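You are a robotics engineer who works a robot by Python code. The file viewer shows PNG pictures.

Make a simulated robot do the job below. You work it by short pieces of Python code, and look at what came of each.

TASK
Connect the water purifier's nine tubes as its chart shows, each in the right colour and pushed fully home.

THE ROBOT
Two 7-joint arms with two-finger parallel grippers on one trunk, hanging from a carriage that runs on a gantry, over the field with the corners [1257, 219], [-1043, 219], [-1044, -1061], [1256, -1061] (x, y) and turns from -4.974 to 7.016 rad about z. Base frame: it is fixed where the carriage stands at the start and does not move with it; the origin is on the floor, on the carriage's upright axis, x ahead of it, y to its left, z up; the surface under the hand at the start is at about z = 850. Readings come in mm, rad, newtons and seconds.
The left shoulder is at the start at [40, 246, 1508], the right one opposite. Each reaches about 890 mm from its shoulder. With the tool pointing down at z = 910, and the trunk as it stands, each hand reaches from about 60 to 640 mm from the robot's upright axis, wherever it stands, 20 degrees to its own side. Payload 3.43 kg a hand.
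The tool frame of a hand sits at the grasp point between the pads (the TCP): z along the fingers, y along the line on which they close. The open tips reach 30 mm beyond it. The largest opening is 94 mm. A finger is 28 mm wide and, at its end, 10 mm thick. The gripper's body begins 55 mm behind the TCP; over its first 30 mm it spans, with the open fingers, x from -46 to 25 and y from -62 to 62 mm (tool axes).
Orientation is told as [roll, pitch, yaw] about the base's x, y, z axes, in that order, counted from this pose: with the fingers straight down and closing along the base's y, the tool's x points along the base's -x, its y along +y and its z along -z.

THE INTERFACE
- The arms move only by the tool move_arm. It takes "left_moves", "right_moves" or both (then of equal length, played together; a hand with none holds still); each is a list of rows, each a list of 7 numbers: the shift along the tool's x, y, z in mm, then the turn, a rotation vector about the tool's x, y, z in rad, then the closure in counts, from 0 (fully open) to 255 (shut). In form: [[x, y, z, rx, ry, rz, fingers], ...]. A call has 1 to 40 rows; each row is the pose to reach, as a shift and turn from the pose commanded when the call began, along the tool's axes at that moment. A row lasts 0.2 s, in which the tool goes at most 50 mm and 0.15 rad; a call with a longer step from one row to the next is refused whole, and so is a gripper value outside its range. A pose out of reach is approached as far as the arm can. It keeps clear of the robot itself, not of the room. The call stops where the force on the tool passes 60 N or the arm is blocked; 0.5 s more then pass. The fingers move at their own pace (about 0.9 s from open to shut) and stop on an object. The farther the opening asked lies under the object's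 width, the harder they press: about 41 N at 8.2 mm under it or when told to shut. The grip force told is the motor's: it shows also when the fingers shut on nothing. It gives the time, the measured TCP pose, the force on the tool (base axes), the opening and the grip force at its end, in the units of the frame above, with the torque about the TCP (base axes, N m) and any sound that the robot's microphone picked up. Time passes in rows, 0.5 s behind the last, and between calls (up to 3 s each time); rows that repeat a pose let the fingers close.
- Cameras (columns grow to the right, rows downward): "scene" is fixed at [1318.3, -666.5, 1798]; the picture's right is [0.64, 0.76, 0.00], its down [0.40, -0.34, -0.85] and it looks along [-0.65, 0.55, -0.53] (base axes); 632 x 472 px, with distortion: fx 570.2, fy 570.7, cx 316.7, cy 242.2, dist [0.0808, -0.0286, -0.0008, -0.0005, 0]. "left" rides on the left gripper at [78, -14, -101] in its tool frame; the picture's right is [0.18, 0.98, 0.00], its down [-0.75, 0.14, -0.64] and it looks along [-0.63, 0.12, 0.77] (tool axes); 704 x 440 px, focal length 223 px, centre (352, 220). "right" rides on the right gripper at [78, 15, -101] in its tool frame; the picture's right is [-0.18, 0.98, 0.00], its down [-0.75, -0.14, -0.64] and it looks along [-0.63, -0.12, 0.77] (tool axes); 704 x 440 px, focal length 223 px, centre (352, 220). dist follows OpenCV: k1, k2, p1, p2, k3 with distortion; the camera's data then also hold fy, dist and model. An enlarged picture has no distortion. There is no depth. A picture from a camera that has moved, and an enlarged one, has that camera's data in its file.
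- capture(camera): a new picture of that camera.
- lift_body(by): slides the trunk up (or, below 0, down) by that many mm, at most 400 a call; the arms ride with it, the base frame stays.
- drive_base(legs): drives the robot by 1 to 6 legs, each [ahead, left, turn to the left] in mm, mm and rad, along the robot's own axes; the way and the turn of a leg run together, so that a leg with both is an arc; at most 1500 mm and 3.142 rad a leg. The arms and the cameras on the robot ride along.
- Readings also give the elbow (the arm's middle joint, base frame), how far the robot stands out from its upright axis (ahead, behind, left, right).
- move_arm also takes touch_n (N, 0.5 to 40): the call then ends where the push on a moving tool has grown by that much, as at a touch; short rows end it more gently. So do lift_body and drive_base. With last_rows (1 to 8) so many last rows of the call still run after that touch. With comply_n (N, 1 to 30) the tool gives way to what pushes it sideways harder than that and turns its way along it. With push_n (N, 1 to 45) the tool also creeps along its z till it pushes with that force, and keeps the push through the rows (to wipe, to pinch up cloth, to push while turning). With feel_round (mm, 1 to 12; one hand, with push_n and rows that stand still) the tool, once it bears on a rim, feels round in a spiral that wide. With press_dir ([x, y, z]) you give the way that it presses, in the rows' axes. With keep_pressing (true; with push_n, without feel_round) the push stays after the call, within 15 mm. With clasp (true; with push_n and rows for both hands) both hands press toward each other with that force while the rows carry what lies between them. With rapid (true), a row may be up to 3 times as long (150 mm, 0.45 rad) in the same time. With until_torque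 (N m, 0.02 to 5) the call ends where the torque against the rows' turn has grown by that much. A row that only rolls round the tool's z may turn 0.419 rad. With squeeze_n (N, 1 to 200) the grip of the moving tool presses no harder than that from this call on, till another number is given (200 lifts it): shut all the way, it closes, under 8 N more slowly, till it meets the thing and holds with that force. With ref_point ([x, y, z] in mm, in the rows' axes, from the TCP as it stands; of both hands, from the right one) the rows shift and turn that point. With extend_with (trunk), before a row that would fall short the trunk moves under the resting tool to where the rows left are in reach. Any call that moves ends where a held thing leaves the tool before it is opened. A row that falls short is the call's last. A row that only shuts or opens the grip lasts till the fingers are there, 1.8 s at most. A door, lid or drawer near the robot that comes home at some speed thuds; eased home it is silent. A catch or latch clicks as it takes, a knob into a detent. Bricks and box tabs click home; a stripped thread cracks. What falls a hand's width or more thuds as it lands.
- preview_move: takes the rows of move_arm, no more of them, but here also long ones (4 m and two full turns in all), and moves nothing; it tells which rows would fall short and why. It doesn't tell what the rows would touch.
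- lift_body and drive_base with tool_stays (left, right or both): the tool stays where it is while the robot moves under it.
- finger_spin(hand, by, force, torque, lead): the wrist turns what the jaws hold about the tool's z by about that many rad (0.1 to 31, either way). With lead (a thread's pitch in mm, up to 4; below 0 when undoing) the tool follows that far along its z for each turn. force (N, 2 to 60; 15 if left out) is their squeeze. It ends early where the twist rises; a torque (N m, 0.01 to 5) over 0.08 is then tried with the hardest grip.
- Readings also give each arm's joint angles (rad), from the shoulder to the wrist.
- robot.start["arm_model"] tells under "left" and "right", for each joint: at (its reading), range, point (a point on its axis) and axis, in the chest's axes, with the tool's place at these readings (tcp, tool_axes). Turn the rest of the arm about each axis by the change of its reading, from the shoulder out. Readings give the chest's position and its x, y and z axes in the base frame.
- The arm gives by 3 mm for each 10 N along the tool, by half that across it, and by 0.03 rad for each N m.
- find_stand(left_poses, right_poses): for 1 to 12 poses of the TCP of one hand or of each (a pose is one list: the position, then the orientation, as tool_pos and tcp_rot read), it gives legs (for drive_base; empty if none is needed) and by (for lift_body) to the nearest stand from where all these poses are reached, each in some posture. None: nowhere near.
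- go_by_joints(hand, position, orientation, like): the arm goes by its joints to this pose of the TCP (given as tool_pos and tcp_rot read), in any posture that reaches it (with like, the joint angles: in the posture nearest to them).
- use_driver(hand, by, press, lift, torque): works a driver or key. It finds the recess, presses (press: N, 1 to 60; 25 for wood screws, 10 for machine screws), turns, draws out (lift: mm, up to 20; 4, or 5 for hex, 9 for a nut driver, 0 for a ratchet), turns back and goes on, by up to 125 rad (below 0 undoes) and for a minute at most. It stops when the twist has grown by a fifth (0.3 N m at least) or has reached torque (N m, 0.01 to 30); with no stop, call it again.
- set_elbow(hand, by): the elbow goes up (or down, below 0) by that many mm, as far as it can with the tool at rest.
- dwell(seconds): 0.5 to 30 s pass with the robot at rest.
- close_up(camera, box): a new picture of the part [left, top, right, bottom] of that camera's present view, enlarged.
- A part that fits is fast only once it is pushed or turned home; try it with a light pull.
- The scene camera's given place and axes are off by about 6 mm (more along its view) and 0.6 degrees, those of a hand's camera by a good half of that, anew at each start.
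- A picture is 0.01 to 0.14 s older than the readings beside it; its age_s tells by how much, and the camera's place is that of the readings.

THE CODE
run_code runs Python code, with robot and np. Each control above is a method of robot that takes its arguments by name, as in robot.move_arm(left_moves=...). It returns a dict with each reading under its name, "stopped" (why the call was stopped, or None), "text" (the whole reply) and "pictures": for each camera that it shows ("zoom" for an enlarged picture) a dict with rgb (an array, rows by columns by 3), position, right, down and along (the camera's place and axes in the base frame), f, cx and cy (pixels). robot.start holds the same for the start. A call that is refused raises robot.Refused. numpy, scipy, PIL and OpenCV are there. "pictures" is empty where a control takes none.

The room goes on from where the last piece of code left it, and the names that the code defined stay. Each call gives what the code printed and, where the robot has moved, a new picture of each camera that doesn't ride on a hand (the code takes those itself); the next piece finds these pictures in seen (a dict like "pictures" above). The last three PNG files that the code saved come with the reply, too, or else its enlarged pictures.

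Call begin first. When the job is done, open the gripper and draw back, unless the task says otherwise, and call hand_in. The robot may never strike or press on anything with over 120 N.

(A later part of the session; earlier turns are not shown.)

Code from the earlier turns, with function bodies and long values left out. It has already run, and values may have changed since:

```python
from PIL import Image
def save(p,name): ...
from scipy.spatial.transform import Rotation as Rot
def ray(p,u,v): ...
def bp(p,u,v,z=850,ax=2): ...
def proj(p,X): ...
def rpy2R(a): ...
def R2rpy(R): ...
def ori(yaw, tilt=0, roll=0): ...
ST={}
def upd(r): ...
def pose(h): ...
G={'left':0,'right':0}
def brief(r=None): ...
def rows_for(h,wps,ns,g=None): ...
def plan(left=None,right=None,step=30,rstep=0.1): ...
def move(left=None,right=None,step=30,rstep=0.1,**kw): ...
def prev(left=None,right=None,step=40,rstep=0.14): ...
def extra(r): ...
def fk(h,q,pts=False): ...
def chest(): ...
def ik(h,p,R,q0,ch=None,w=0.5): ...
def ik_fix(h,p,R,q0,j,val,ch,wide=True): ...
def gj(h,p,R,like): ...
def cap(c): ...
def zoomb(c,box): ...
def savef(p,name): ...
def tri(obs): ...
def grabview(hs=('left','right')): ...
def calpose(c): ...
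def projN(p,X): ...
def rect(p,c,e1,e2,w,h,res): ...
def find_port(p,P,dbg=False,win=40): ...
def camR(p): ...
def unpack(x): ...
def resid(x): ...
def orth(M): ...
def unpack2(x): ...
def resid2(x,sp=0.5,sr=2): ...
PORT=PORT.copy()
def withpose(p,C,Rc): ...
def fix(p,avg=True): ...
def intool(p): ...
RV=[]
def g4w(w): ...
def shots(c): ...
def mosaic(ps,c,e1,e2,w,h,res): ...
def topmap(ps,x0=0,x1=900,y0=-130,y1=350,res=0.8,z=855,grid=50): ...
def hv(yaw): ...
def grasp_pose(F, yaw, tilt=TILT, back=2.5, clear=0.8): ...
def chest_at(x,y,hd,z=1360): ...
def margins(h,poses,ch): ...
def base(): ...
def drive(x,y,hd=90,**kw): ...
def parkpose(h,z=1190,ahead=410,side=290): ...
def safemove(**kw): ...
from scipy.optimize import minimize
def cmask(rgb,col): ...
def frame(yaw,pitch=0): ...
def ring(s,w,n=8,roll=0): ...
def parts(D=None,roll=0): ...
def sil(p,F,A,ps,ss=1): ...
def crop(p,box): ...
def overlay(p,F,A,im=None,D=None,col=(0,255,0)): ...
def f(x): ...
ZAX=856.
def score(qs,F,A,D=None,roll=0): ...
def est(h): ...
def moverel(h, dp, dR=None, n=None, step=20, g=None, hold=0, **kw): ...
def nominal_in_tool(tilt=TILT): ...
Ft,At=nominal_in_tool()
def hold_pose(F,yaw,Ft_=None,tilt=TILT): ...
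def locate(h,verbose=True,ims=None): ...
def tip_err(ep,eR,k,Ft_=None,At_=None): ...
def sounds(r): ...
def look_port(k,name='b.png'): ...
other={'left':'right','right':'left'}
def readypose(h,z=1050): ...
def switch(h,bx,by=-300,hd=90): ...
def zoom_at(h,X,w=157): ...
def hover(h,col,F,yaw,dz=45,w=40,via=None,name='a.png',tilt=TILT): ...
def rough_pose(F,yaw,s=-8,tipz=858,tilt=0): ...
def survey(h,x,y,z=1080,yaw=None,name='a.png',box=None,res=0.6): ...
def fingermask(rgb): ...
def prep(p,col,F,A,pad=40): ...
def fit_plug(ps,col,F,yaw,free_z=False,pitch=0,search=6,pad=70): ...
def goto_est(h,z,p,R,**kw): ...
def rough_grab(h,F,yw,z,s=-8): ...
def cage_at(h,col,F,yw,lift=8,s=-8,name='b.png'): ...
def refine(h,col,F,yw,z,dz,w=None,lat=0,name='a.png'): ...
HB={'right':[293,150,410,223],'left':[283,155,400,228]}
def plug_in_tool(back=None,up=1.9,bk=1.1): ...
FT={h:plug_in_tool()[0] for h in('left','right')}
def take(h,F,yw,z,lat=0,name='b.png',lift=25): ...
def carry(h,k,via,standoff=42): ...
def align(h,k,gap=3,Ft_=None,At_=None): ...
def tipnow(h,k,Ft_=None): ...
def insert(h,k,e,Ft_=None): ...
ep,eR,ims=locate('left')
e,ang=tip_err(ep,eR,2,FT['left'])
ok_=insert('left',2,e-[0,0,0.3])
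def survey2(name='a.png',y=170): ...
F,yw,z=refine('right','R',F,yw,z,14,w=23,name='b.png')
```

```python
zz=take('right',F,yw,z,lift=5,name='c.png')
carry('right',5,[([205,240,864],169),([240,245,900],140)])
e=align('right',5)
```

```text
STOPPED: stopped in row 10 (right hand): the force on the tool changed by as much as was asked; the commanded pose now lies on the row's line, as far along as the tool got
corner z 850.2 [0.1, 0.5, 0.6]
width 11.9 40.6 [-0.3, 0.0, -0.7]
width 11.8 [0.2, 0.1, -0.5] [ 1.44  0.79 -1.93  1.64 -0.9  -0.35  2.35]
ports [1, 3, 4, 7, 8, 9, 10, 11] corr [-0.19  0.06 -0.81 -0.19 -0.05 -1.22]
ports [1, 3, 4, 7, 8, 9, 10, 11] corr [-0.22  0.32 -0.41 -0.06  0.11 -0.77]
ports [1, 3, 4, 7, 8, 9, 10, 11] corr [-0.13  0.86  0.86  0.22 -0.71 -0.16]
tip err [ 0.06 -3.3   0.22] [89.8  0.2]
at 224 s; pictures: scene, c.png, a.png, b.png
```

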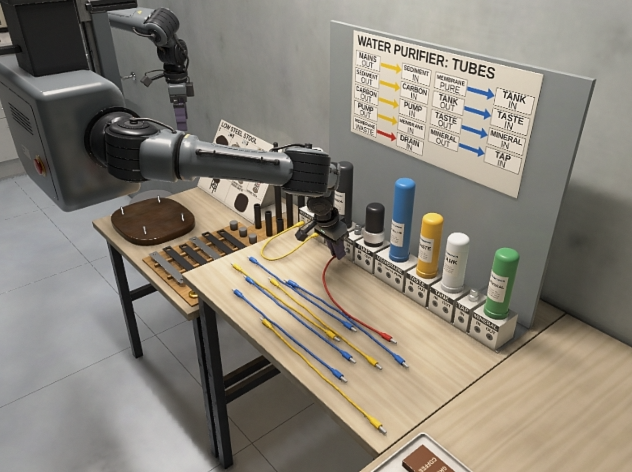

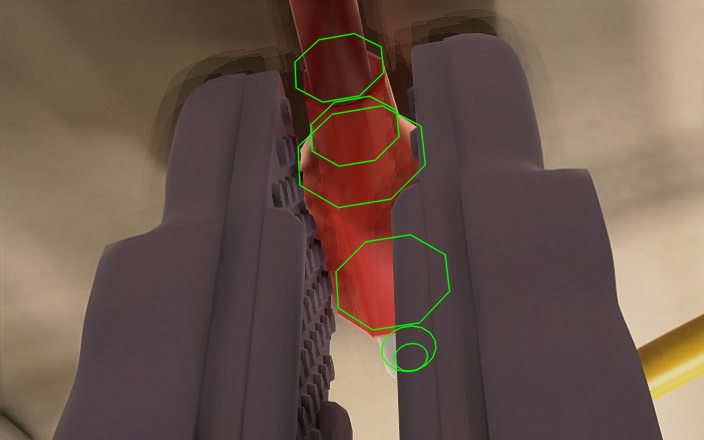

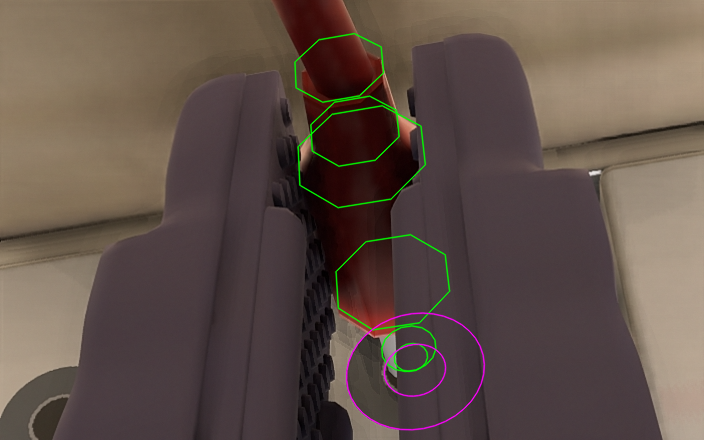

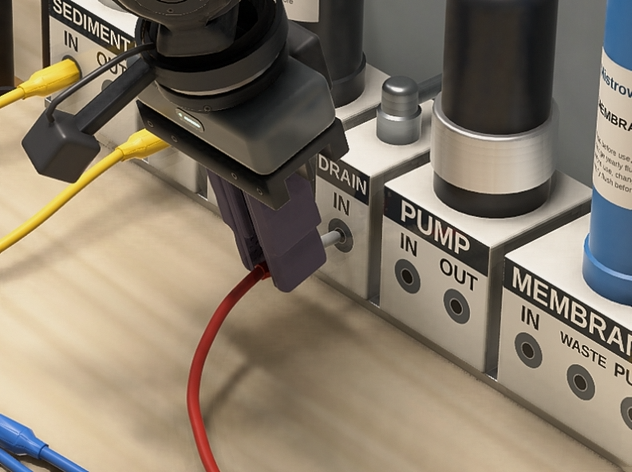

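```python
ok_=insert('right',5,e+[0,0,0.2]); print(ok_)
if ok_:
    moverel('right',[0,-30,50]); ps=survey('right',430,190,1120,box=(150,800,0,340)); look_port(5)
```

```text
3.0 [0.1 0.9 0.1] [0.5, -1.1, -2.0] []
6.0 [0.1 3.1 0.1] [-0.9, -3.6, -1.7] []
10.0 [ 0.1  8.7 -0.1] [0.6, -3.2, 0.2] []
14.0 [0.4 9.3 0.4] [0.7, -8.2, 2.6] []
17.0 [-0.2 11.1 -0.1] [-0.1, -11.4, 4.2] []
20.0 [ 0.2 15.3 -0.3] [0.0, -8.9, 3.0] ['heard: snap']
23.0 [-0.3 14.7  0.4] [0.6, -14.8, 5.9] []
25.0 [ 0.9 15.2 -0.4] [-0.2, -18.3, 7.4] []
27.0 [-0.3 14.8 -1. ] [-0.3, -22.2, 7.7] []
home [ 0.02 15.36 -1.29] ['heard: snap']
pull [1.2, 3.7, -5.2] [ 0.05 15.28 -1.08]
reseat [-0.8, -3.6, -0.8]
True
at 248 s; pictures: scene, a.png, b.png
```

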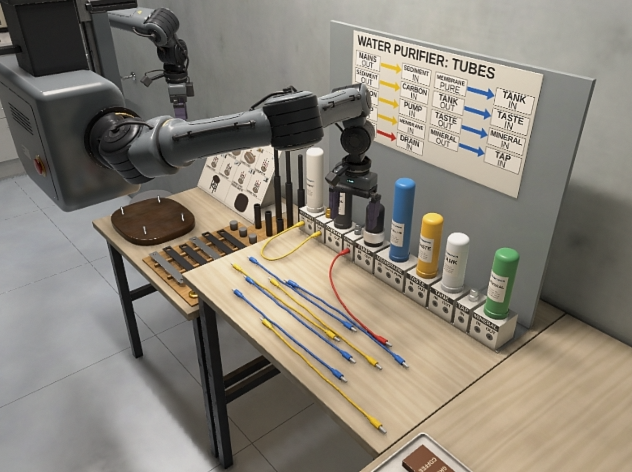

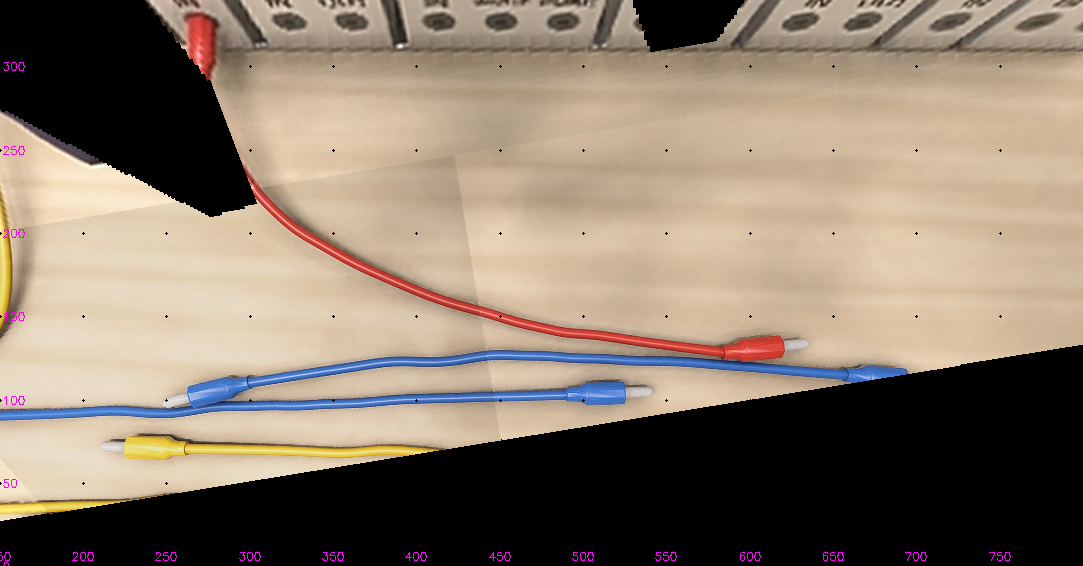

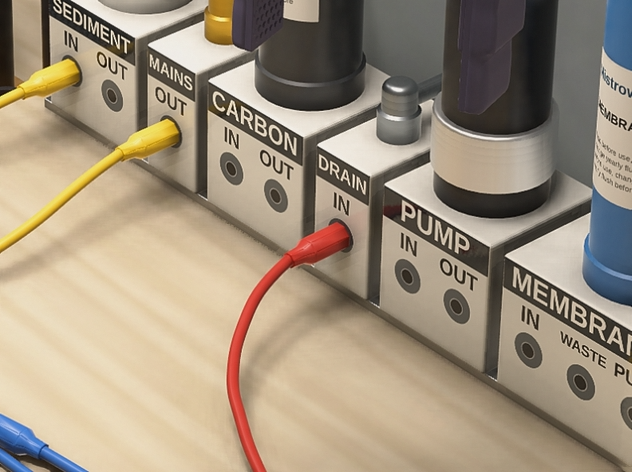

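```python
switch('left',730)
F,yw,z=hover('left','R',[619,132,ZAX],7)
rough_grab('left',F,yw,z)
F,yw,z=cage_at('left','R',[622,160,ZAX],9)
F,yw,z=refine('left','R',F,yw,z,2.5,lat=2.5,name='c.png')
```

```text
plug [616.8 132.8 856. ] 3.4 q 0.77
STOPPED: stopped in row 9 (left hand): the force on the tool changed by as much as was asked; the commanded pose now lies on the row's line, as far along as the tool got
tips [608.  131.5 856.1]
width 12.0 32.0
STOPPED: stopped in row 8 (left hand): the force on the tool changed by as much as was asked; the commanded pose now lies on the row's line, as far along as the tool got
caged [615.7 156.7 856. ] 3.0 q 0.79
plug [616.  156.1 856. ] 3.1 q 0.8 togo along/lat/z [-0.1 -3.  -1.7]
at 269 s; pictures: scene, a.png, b.png, c.png
```

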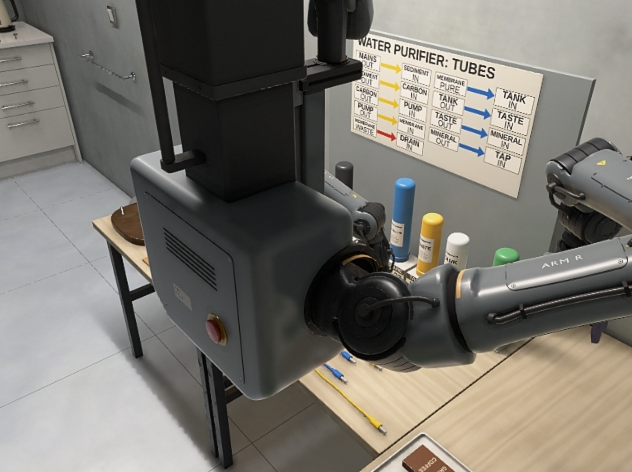

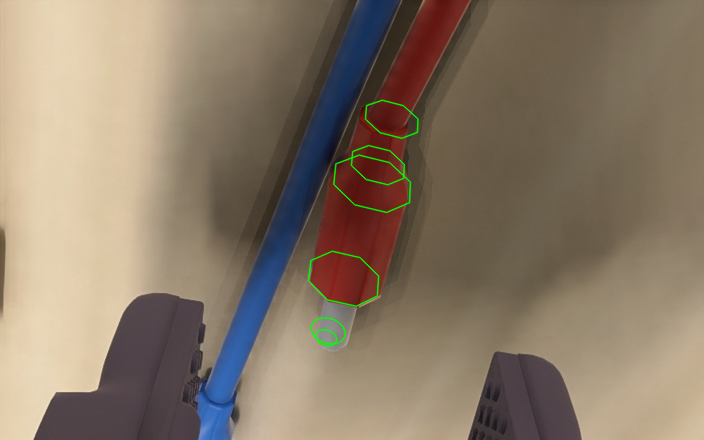

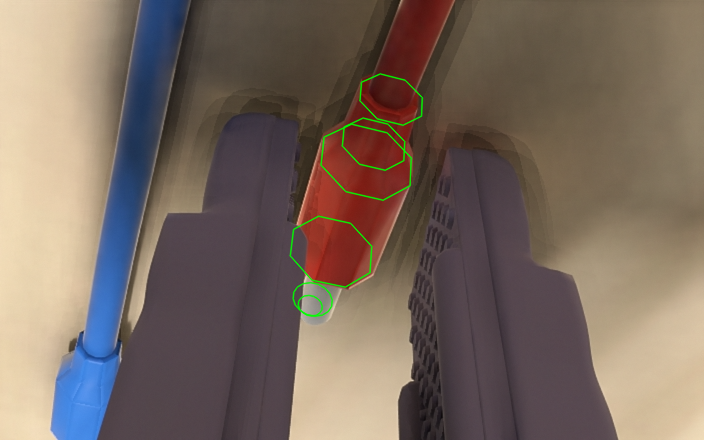

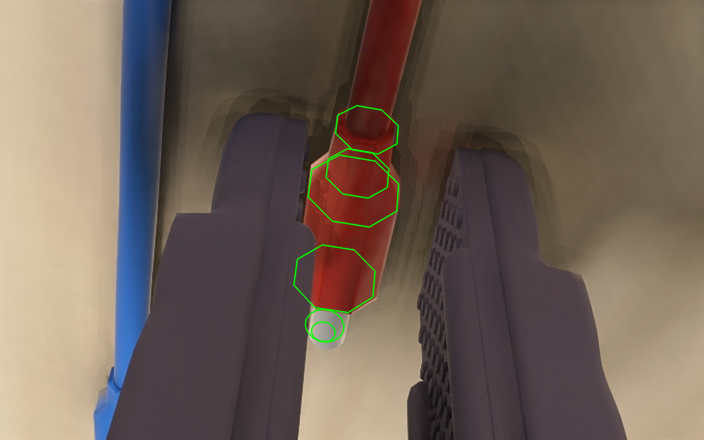

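```python
FT['right']=plug_in_tool(up=1.6,bk=0.6)[0]; FT['left']=plug_in_tool(up=0.75,bk=0.2)[0]
def inhand(h,col,zz=None,name='c.png'):
    zz=intool(zz or zoomb(h,HB[h])); q=prep(zz,col,FT[h],At,60)
    def get(x):
        A=At@Rot.from_rotvec([0,-np.radians(x[2]),np.radians(x[3])]).as_matrix()
        c=FT[h]+At@np.array([-15+0.85*x[0],x[1],0.35*x[0]]); return c+15*A[:,0],A
    def f(x): return -score([q],*get(x))+8*x[2]**2+20*x[3]**2+100*x[1]**2
    x=min([np.array([a,0,p,0.]) for a in np.arange(-4,4.1,1) for p in(-4,0,4)],key=f)
    for sc in(1.5,0.6):
        x=minimize(f,x,method='Nelder-Mead',options=dict(initial_simplex=np.vstack([x,x+np.diag([1,.4,2,1])*sc]),xatol=0.03,fatol=0.5,maxfev=300)).x
    F_,A_=get(x); print('inhand',x.round(2),'tip shift',(At.T@(F_+16*A_[:,0]-FT[h]-16*At[:,0])).round(2))
    Image.fromarray(overlay(zz,F_,A_)).save(name)
    return F_+16*A_[:,0]-16*At[:,0],x
zz=take('left',F,yw,z,lat=3)
Fh,x=inhand('left','R',zz)
carry('left',9,[([560,205,910],35),([480,240,910],70)])
e=align('left',9,Ft_=Fh)
```

```text
STOPPED: stopped in row 6 (left hand): the force on the tool changed by as much as was asked; the commanded pose now lies on the row's line, as far along as the tool got
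corner z 850.4 [0.3, -0.3, 0.4]
width 12.2 40.7 [-0.2, 0.3, -0.3]
inhand [-0.44 -0.85  0.01 -1.69] tip shift [-0.39 -1.76 -0.15]
width 12.2 [0.8, -0.1, -0.1] [ 1.41  0.78 -1.91  1.64 -0.9  -0.37  2.35]
ports [3, 4, 6, 7, 11, 12, 13, 14, 15] corr [-0.07 -0.48  0.93  0.14  0.13  0.63]
ports [3, 4, 6, 7, 11, 12, 13, 14] corr [-0.78  0.33  0.35  0.14  0.25  0.51]
ports [3, 4, 6, 7, 11, 12, 13, 14] corr [-0.01  0.53  0.66  0.19 -0.39 -1.9 ]
tip err [-0.24 -3.76  0.2 ] [90.2 -0.1]
at 281 s; pictures: scene, c.png, a.png, b.png
```

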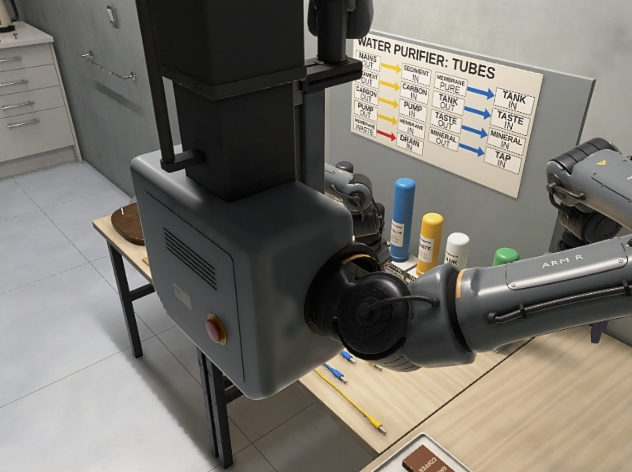

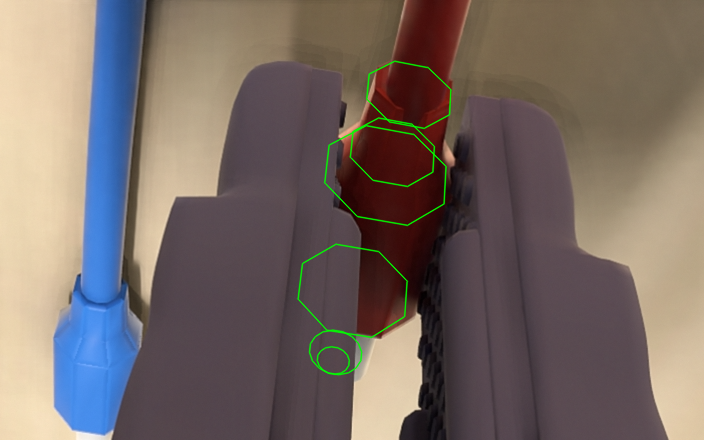

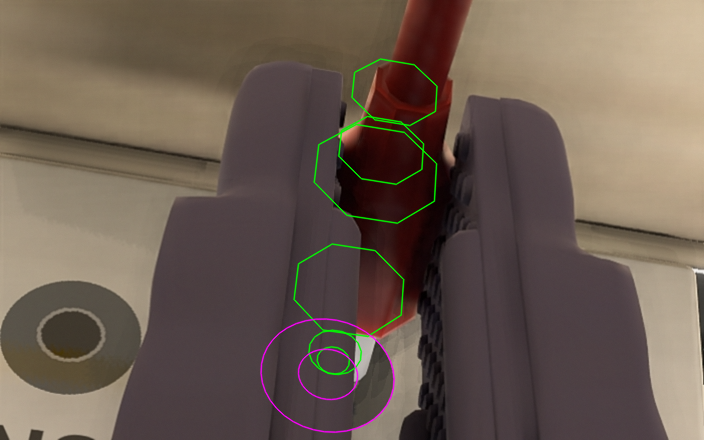

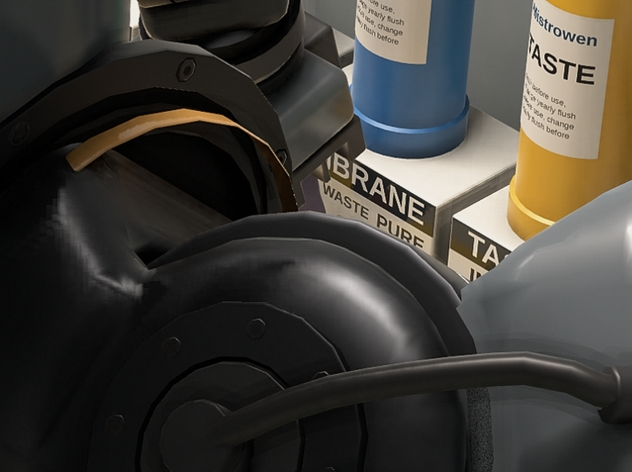

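```python
def shifted(h,fw=0,up=0,lat=0): return FT[h]+At@np.array([fw,lat,up])
Fh=shifted('left',0,0,0.2)
e=align('left',9,Ft_=Fh)
```

```text
ports [3, 4, 6, 7, 11, 12, 13, 14] corr [-0.01  0.53  0.66  0.19 -0.39 -1.91]
ports [3, 4, 6, 7, 11, 12, 13, 14] corr [-0.79 -0.27  0.68  0.1   1.86 -2.18]
ports [3, 4, 6, 7, 11, 12, 13, 14] corr [ 0.39  1.06  0.69  0.21  0.08 -0.99]
tip err [ 0.73 -2.77 -0.38] [90.  -0.1]
at 282 s; pictures: scene, a.png, b.png
```

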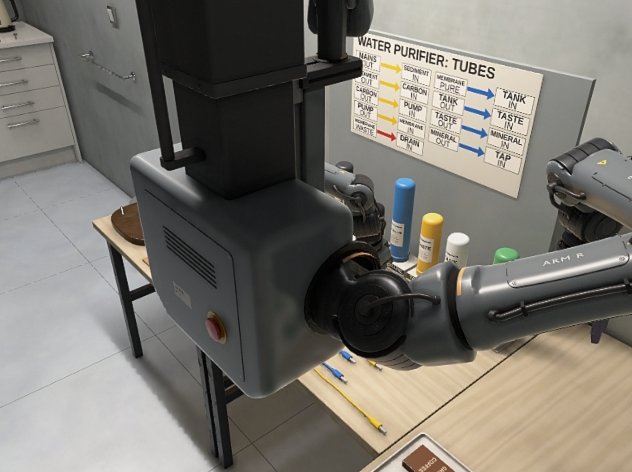

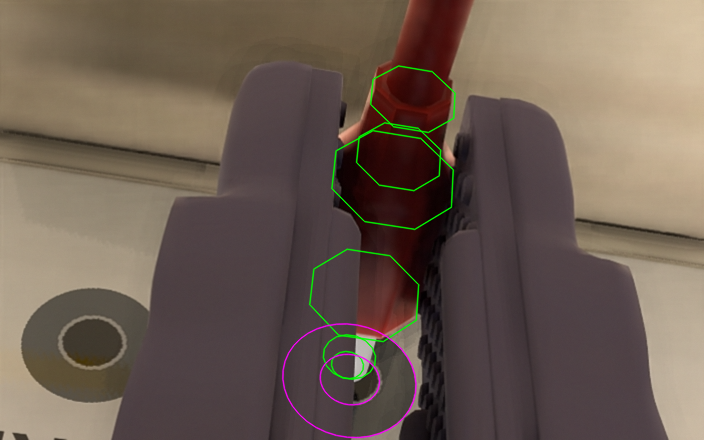

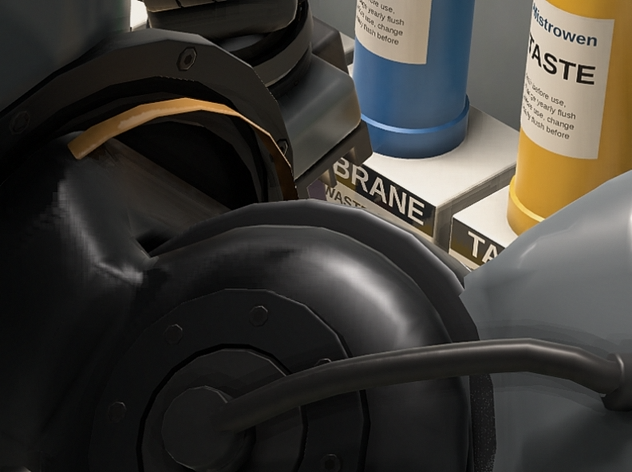

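```python
def plug(h,k,Fh,aim=0.3):
    for dz in(aim,aim+1.2,aim-1.2):
        for it in range(3):
            ep,eR,_=locate(h,False); e,ang=tip_err(ep,eR,k,Fh); e=e-[0,0,dz]
            if max(abs(e[0]),abs(e[2]))<0.4: break
            moverel(h,[-e[0],0,-e[2]],n=1,hold=2)
        else:
            ep,eR,_=locate(h,False); e,ang=tip_err(ep,eR,k,Fh); e=e-[0,0,dz]
        print('start',dz,e.round(2))
        if insert(h,k,e*[0.5,1,0.5],Fh):
            moverel(h,[0,-30,50]); return True
        if tipnow(h,k,Fh)[1]>0: break
    return False
ok_=plug('left',9,Fh); print(ok_)
if ok_: ps=survey('left',520,170,1150,box=(150,850,-20,340),res=0.65)
```

```text
start 0.3 [-0.26 -2.49  0.3 ]
3.0 [0.5 2.5 0. ] [-0.6, -1.6, -0.6] []
6.0 [-1.2  4.3 -1.1] [0.2, -2.3, -4.4] []
10.0 [-0.   8.6 -1.8] [-0.1, -3.4, -1.7] []
14.0 [ 0.  10.3 -1.5] [-0.7, -5.1, -3.1] []
17.0 [-0.5 12.3 -1.7] [-0.8, -8.4, -1.6] []
20.0 [-0.2 13.8 -1.5] [-0.8, -12.5, 2.3] []
23.0 [-0.9 17.6 -1.6] [-0.3, -9.9, -1.6] ['heard: snap']
25.0 [-0.8 17.7 -1.6] [-0.1, -14.1, 0.0] []
27.0 [-0.8 17.7 -1.6] [0.3, -16.9, 5.0] []
29.0 [-0.2 18.4 -2. ] [0.8, -21.8, 6.2] []
home [-0.37 17.29 -1.36] ['heard: snap']
pull [-0.2, 4.9, -6.7] [-0.36 17.17 -1.09]
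reseat [0.6, -1.2, -4.0]
True
at 305 s; pictures: scene, a.png
```

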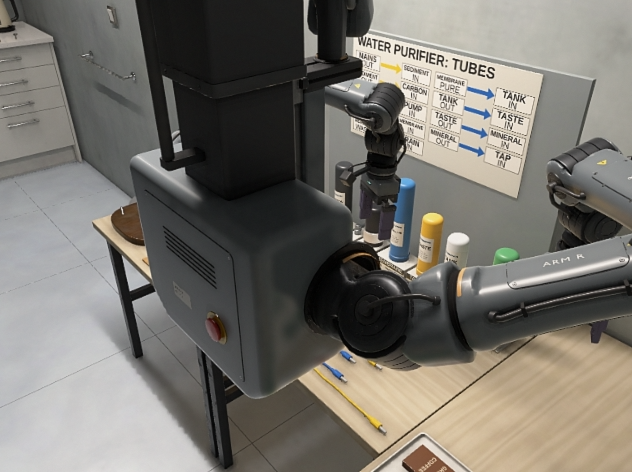

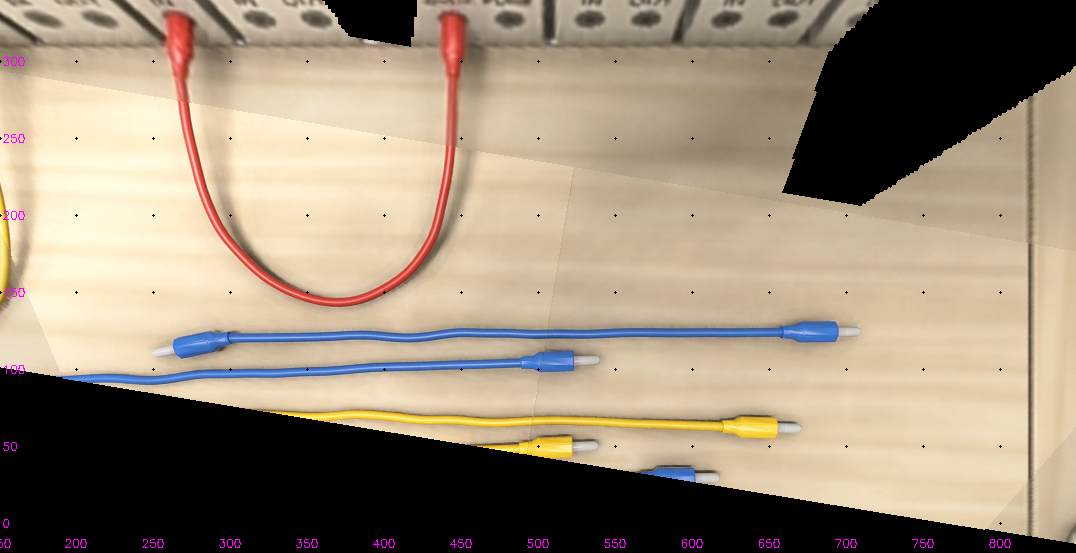

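```python
print(ST['stands out'],ST['right_elbow'],ST['right_tool_pos'],base())
print('bench corner',bp(RV[1][0],77,286,850), bp(RV[1][0],0,279,850))
safemove(right=(parkpose('right')[0],ori(110,10))); p=fix(cap('right')); save(p,'a.png')
for X in([1400,580,850],[1450,580,850],[1500,580,850],[1450,200,850]): print(X,proj(p,X).round())
```

```text
[531.0, 94.0, 487.0, 577.0] [1208.5, -82.4, 1503.9] [1002.8, 115.7, 1189.8] (np.float64(715.8), np.float64(-298.2), np.float64(90.39533460475975))
bench corner [1506.44746037  580.78737606  850.        ] [1577.2231704   476.34385288  850.        ]
[1400, 580, 850] [183. 218.]
[1450, 580, 850] [164. 216.]
[1500, 580, 850] [144. 214.]
[1450, 200, 850] [47. 54.]
at 306 s; pictures: scene, a.png
```

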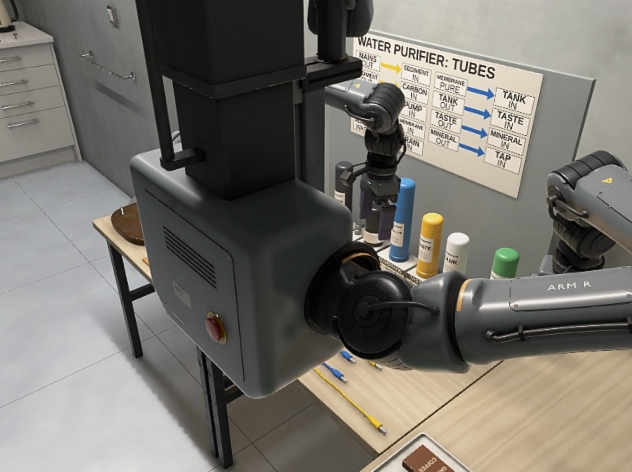

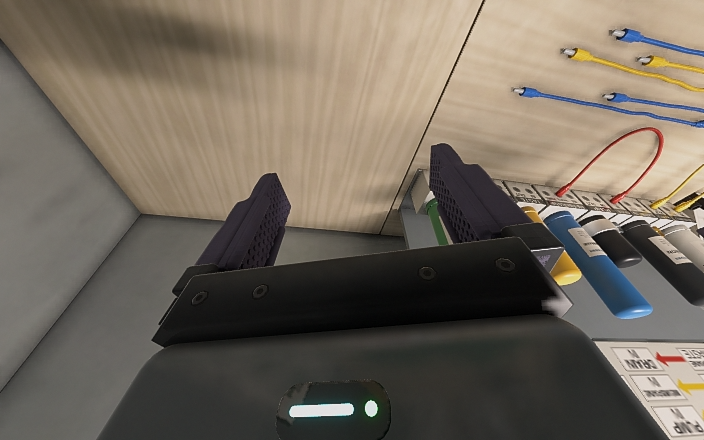

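```python
def parkpose(h,z=1200,ahead=470,side=190):
    bx,by,bh=base(); sg=1 if h=='left' else -1
    return np.array([bx,by,z])+hv(bh)*ahead+hv(bh+90)*side*sg, ori(bh-35*sg,0)
safemove(right=parkpose('right'),left=readypose('left',1120)); print(ST['stands out'],ST['right_elbow'],np.round(ST['right_joint angles'],2))
r=upd(robot.set_elbow(hand='right',by=60)); print(ST['stands out'],ST['right_elbow'],np.round(ST['right_joint angles'],2))
```

```text
[521.0, 94.0, 551.0, 488.0] [1121.0, -12.1, 1524.3] [ 2.25  0.58 -2.14  1.89 -1.24  0.48  2.19]
[520.0, 94.0, 551.0, 439.0] [1077.2, -43.2, 1590.4] [ 2.49  0.4  -2.51  1.94 -0.83  0.62  2.33]
at 308 s; pictures: scene
```

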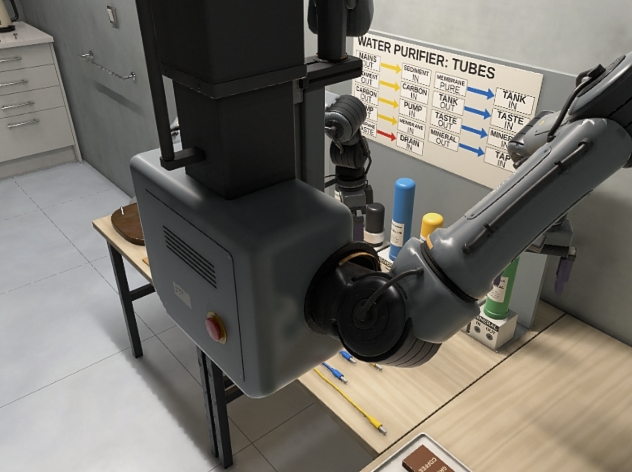

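```python
drive(940,-300)
F,yw,z=hover('left','B',[694,124,ZAX],0,w=30)
F,yw,z=refine('left','B',F,yw,z,14,w=23,name='b.png')
print(prev(left=[hold_pose([740,200,910],40,FT['left']),hold_pose(PORT[17],90,FT['left'])]))
```

```text
plug [692.8 124.2 856. ] 0.7 q 0.85
plug [692.4 123.7 856. ] 0.6 q 0.84 togo along/lat/z [  0.2  -1.6 -14. ]
every row is in reach
at 316 s; pictures: scene, a.png, b.png
```

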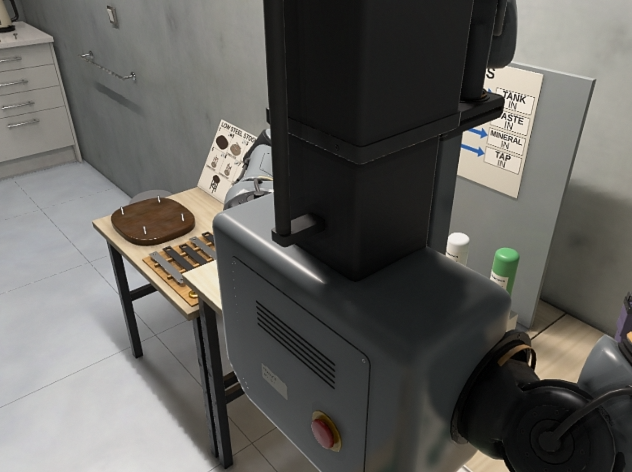

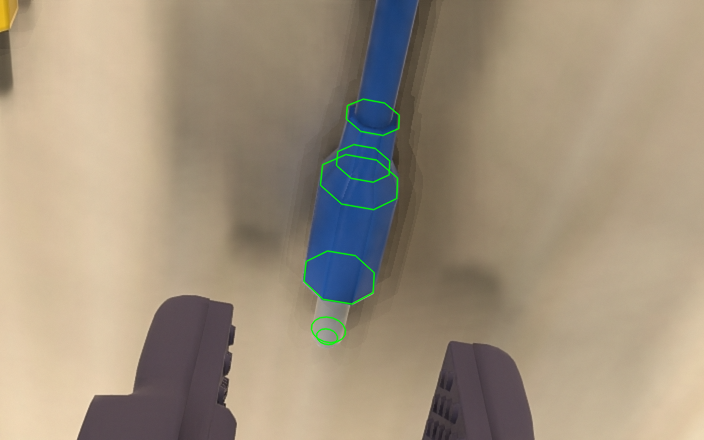

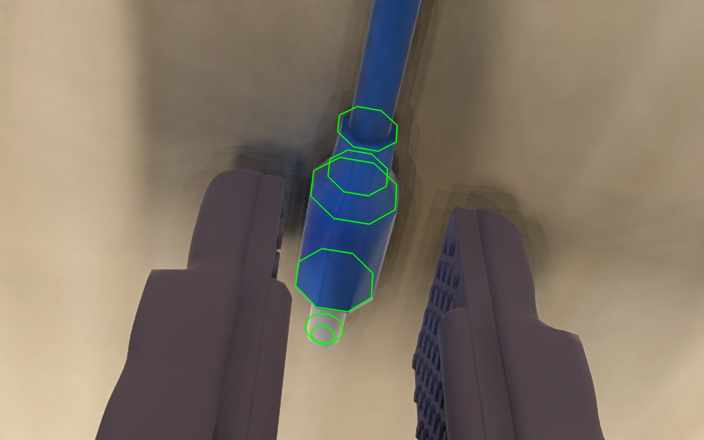

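```python
FT['left']=plug_in_tool(up=1.0,bk=0.5)[0]+At@[0,0.2,0]
zz=take('left',F,yw,z,name='c.png')
carry('left',17,[([760,215,905],35),([785,250,900],70)])
e=align('left',17)
```

```text
STOPPED: stopped in row 7 (left hand): the force on the tool changed by as much as was asked; the commanded pose now lies on the row's line, as far along as the tool got
corner z 849.9 [0.5, -0.5, -0.1]
width 12.0 40.5 [0.5, 0.8, 0.4]
width 12.0 [0.1, 0.0, 0.5] [ 1.32  0.55 -1.79  1.56 -1.02 -0.47  2.5 ]
ports [11, 12, 13, 14, 15] corr [ 0.01 -0.31 -0.15 -0.12  0.77  0.17]
ports [11, 12, 13, 14, 15] corr [ 0.2   0.31  0.26  0.12  0.87 -0.48]
ports [11, 12, 13, 14, 15] corr [ 0.36  0.33  0.19  0.1   0.56 -0.58]
tip err [-0.17 -3.24 -0.04] [89.9  0.2]
at 328 s; pictures: scene, c.png, a.png, b.png
```

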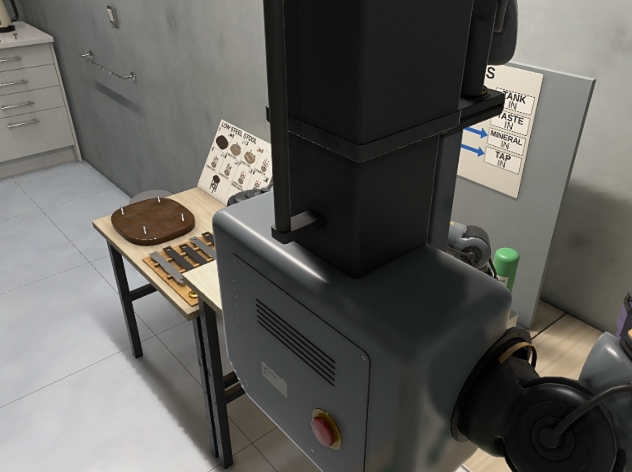

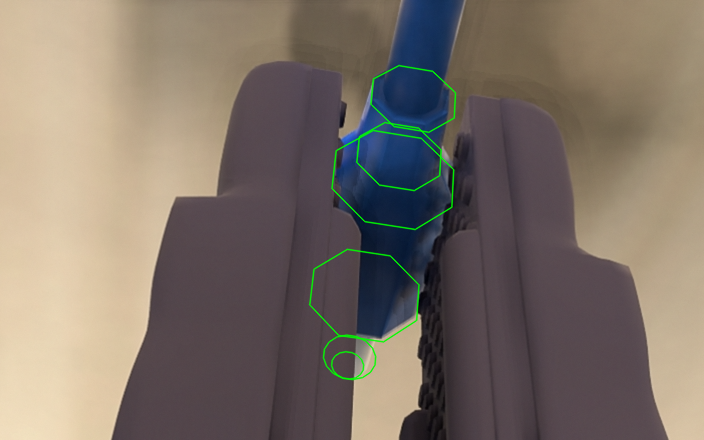

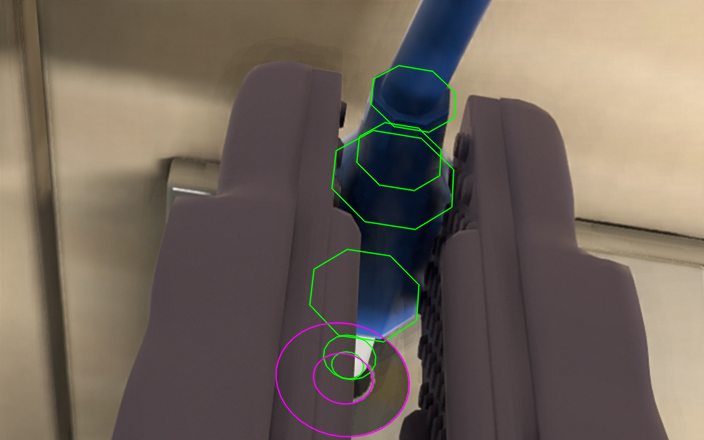

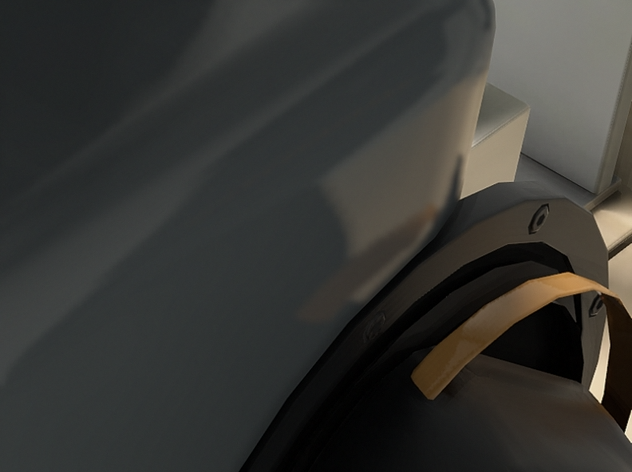

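```python
ok_=plug('left',17,FT['left']); print(ok_)
if ok_: ps=survey('left',620,170,1150,box=(200,880,-20,340),res=0.62)
```

```text
start 0.3 [-0.17 -2.44  0.16]
3.0 [ 0.3  3.3 -0.5] [-0.4, -0.2, 0.4] []
6.0 [-0.9  4.  -0.2] [-1.4, -2.1, 1.7] []
10.0 [-0.6  8.5 -0.1] [-0.8, -1.8, 0.7] []
14.0 [-0.9 11.  -0.1] [-0.5, -6.7, 2.4] []
17.0 [ 0.1 12.1 -0.2] [-0.7, -10.7, 7.0] []
20.0 [-0.6 15.6  0.3] [-1.4, -9.0, 4.9] ['heard: snap']
23.0 [ 0.6 16.2 -0.1] [-0.5, -13.0, 8.7] []
25.0 [-0.3 16.5 -0.5] [-1.9, -16.3, 8.7] []
27.0 [ 0.6 16.5 -0.9] [-0.8, -20.0, 9.5] []
home [-0.34 16.23 -0.48] ['heard: snap']
pull [0.3, 5.6, -2.7] [-0.47 16.26 -0.28]
reseat [-0.5, 0.1, -0.6]
True
at 352 s; pictures: scene, a.png
```

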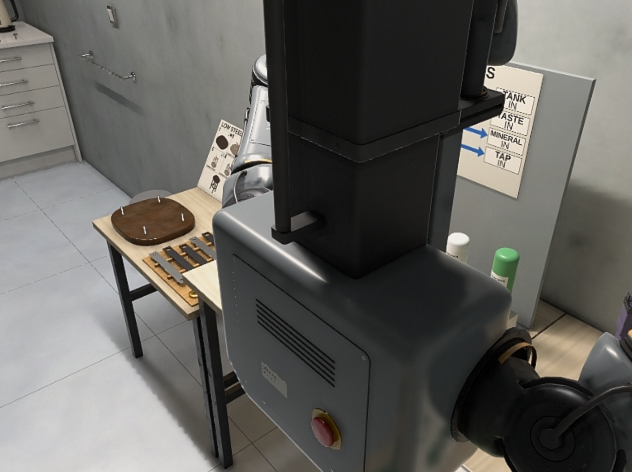

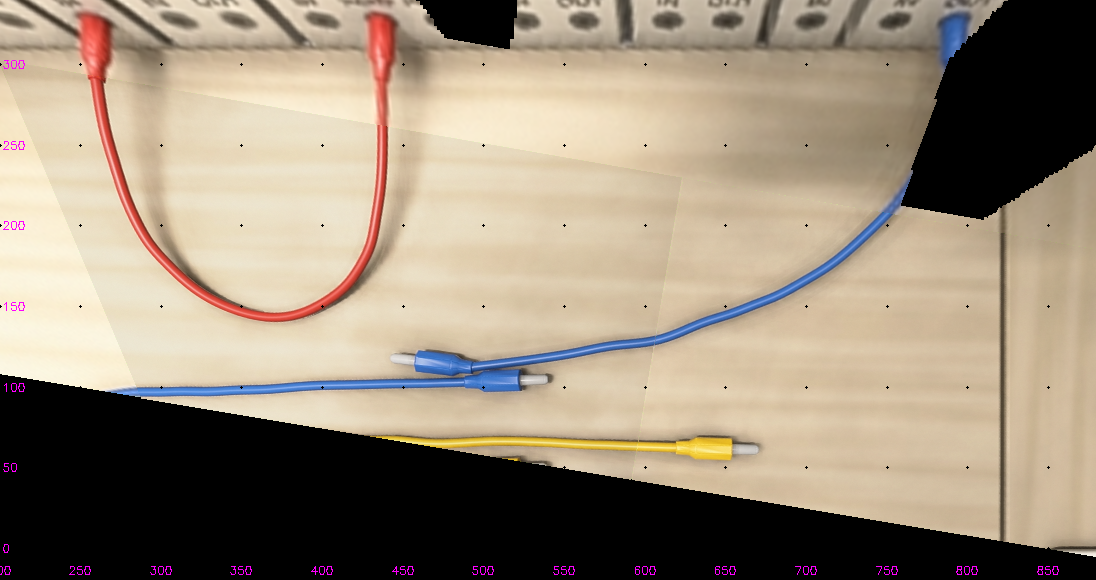

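```python
def switch(h,bx,by=-300,hd=90):
    G['left']=G['right']=0
    if base()[0]>760:
        safemove(left=readypose('left',1120)); drive(max(bx,640),by,hd)
    safemove(**{h:readypose(h,1120),other[h]:parkpose(other[h])})
    if bx>760: upd(robot.set_elbow(hand='right',by=60)); print(ST['stands out']); assert bx+ST['stands out'][3]<1440
    drive(bx,by,hd)
switch('right',420)
F,yw,z=hover('right','B',[458,116.5,ZAX],172)
rough_grab('right',F,yw,z,s=-6)
F,yw,z=cage_at('right','B',[462,145,ZAX],173,s=-6)
F,yw,z=refine('right','B',F,yw,z,2.5,lat=-2.5,name='c.png')
```

```text
plug [459.4 114.4 856. ] 173.1 q 0.92
tips [465.7 113.9 855.6]
width 12.3 30.6
STOPPED: stopped in row 8 (right hand): the force on the tool changed by as much as was asked; the commanded pose now lies on the row's line, as far along as the tool got
caged [461.9 147.3 856. ] 172.6 q 0.9
plug [461.  146.6 856. ] 172.8 q 0.85 togo along/lat/z [ 0.9  2.2 -2.5]
at 375 s; pictures: scene, a.png, b.png, c.png
```

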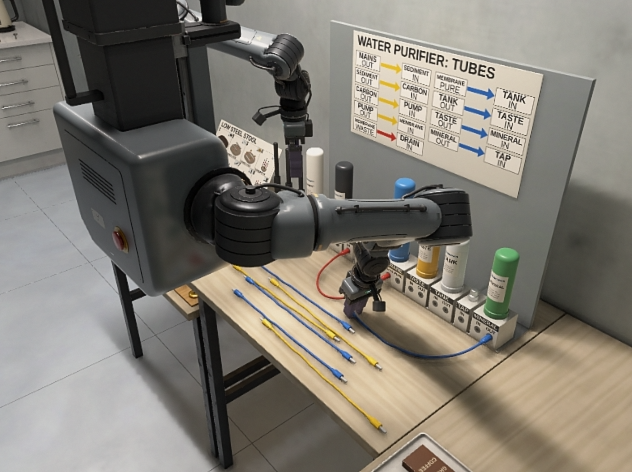

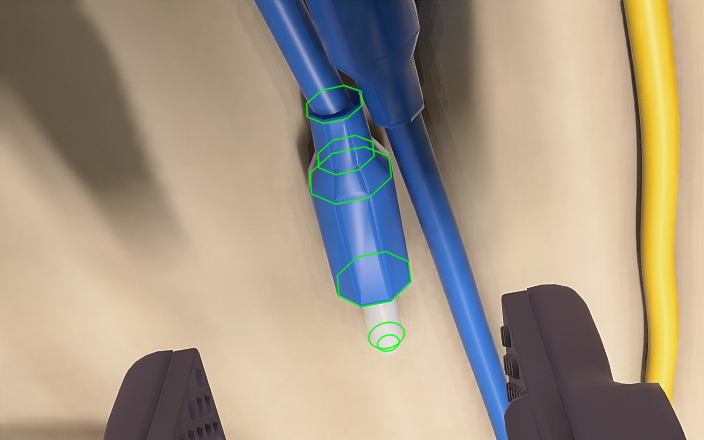

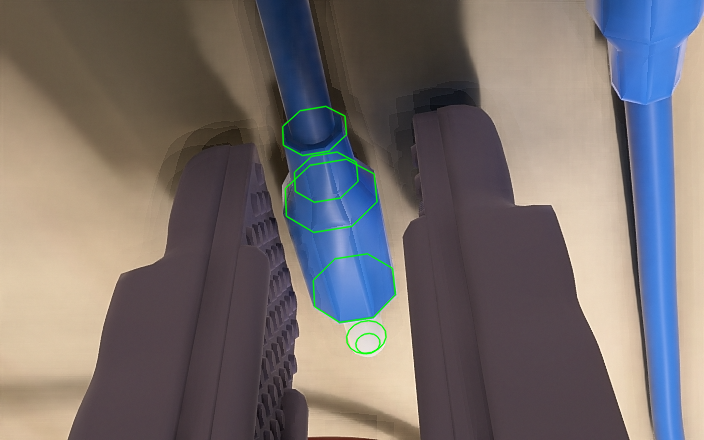

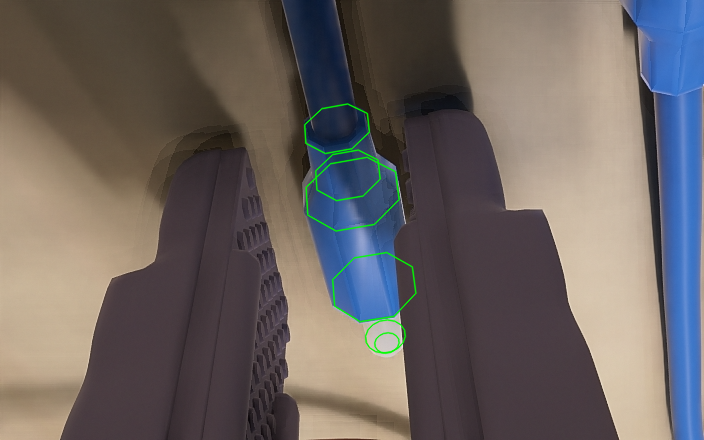

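```python
zz=take('right',F,yw,z,lat=-1,name='c.png')
carry('right',15,[([550,205,915],145),([650,245,915],105)])
e=align('right',15)
```

```text
STOPPED: stopped in row 7 (right hand): the force on the tool changed by as much as was asked; the commanded pose now lies on the row's line, as far along as the tool got
corner z 850.3 [-0.5, 0.2, 0.0]
width 12.1 41.3 [0.0, 0.8, 0.3]
width 12.0 [-0.2, -0.4, -0.1] [ 1.48  0.79 -2.02  1.63 -0.85 -0.32  2.37]
ports [10, 11, 12, 13, 14] corr [-0.64  0.24  0.11  0.09  0.37 -0.24]
ports [10, 11, 12, 13, 14] corr [ 0.56  0.19  0.28  0.11 -0.13  0.41]
ports [10, 11, 12, 13, 14] corr [-1.32  1.03  0.39  0.17  0.21 -0.26]
tip err [-1.46 -2.63 -0.13] [90.2 -0.1]
at 387 s; pictures: scene, c.png, a.png, b.png
```

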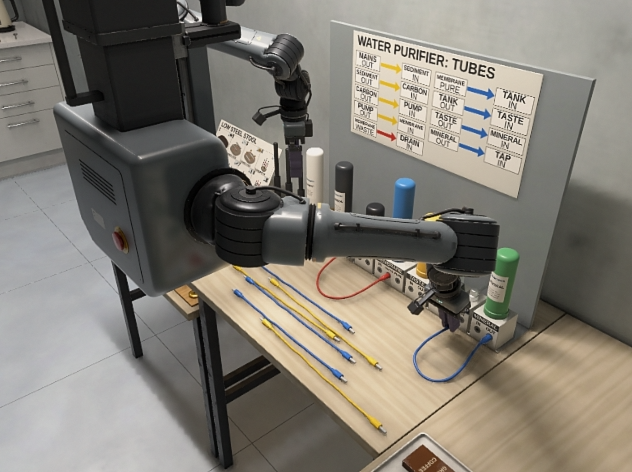

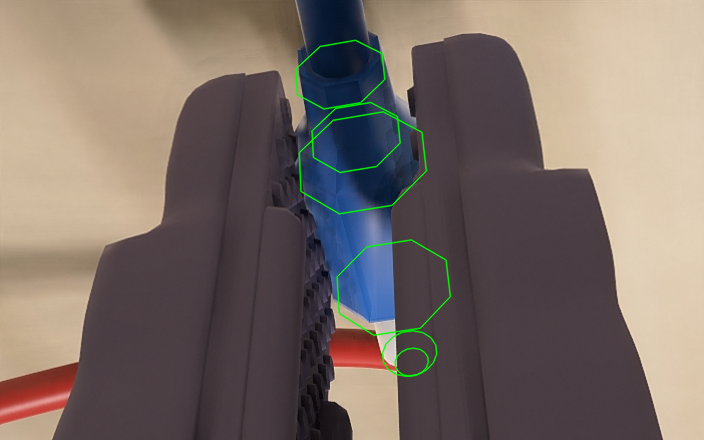

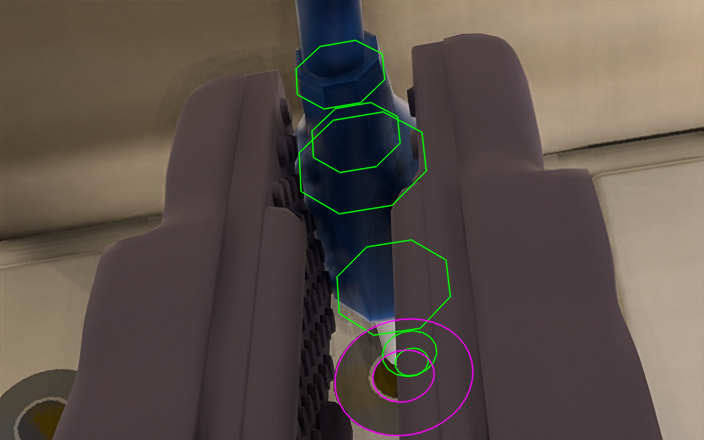

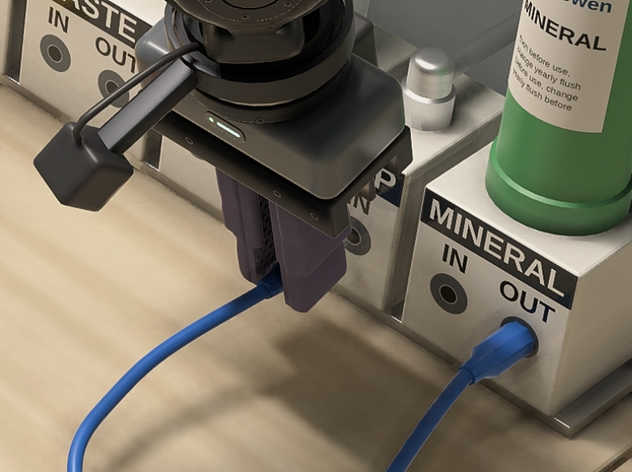

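```python
Fh=shifted('right',-1.8,-0.4,0)
ok_=plug('right',15,Fh); print(ok_)
if ok_:
    ps=survey('right',600,170,1150,box=(200,880,-20,340),res=0.62); 
    safemove(right=readypose('right',1200)); look_port(15)
```

```text
start 0.3 [ 0.11 -4.57  0.04]
3.0 [-0.2  1.2  0.8] [-0.7, -1.3, -0.8] []
6.0 [-0.4  3.7  0.2] [-1.5, -2.7, -1.3] []
10.0 [ 0.   8.2 -0.7] [-0.8, -3.4, -1.0] []
14.0 [ 0.3 10.3 -0. ] [-1.2, -6.5, -0.5] []
17.0 [ 0.2 11.8  0.1] [-0.6, -8.9, 1.5] []
20.0 [ 0.2 12.2  0.2] [0.4, -11.9, 2.7] []
23.0 [ 0.  15.8  0.1] [-0.4, -11.9, 1.5] ['heard: snap']
25.0 [-0.  15.8  0.2] [0.3, -15.4, 2.8] []
27.0 [ 0.  16.7  0.4] [-0.6, -20.2, 6.9] []
home [ 0.03 16.59 -0.52] ['heard: snap']
pull [0.8, 3.2, -3.6] [ 0.05 16.67 -0.41]
reseat [-1.0, -3.3, -0.7]
True
at 410 s; pictures: scene, a.png, b.png
```

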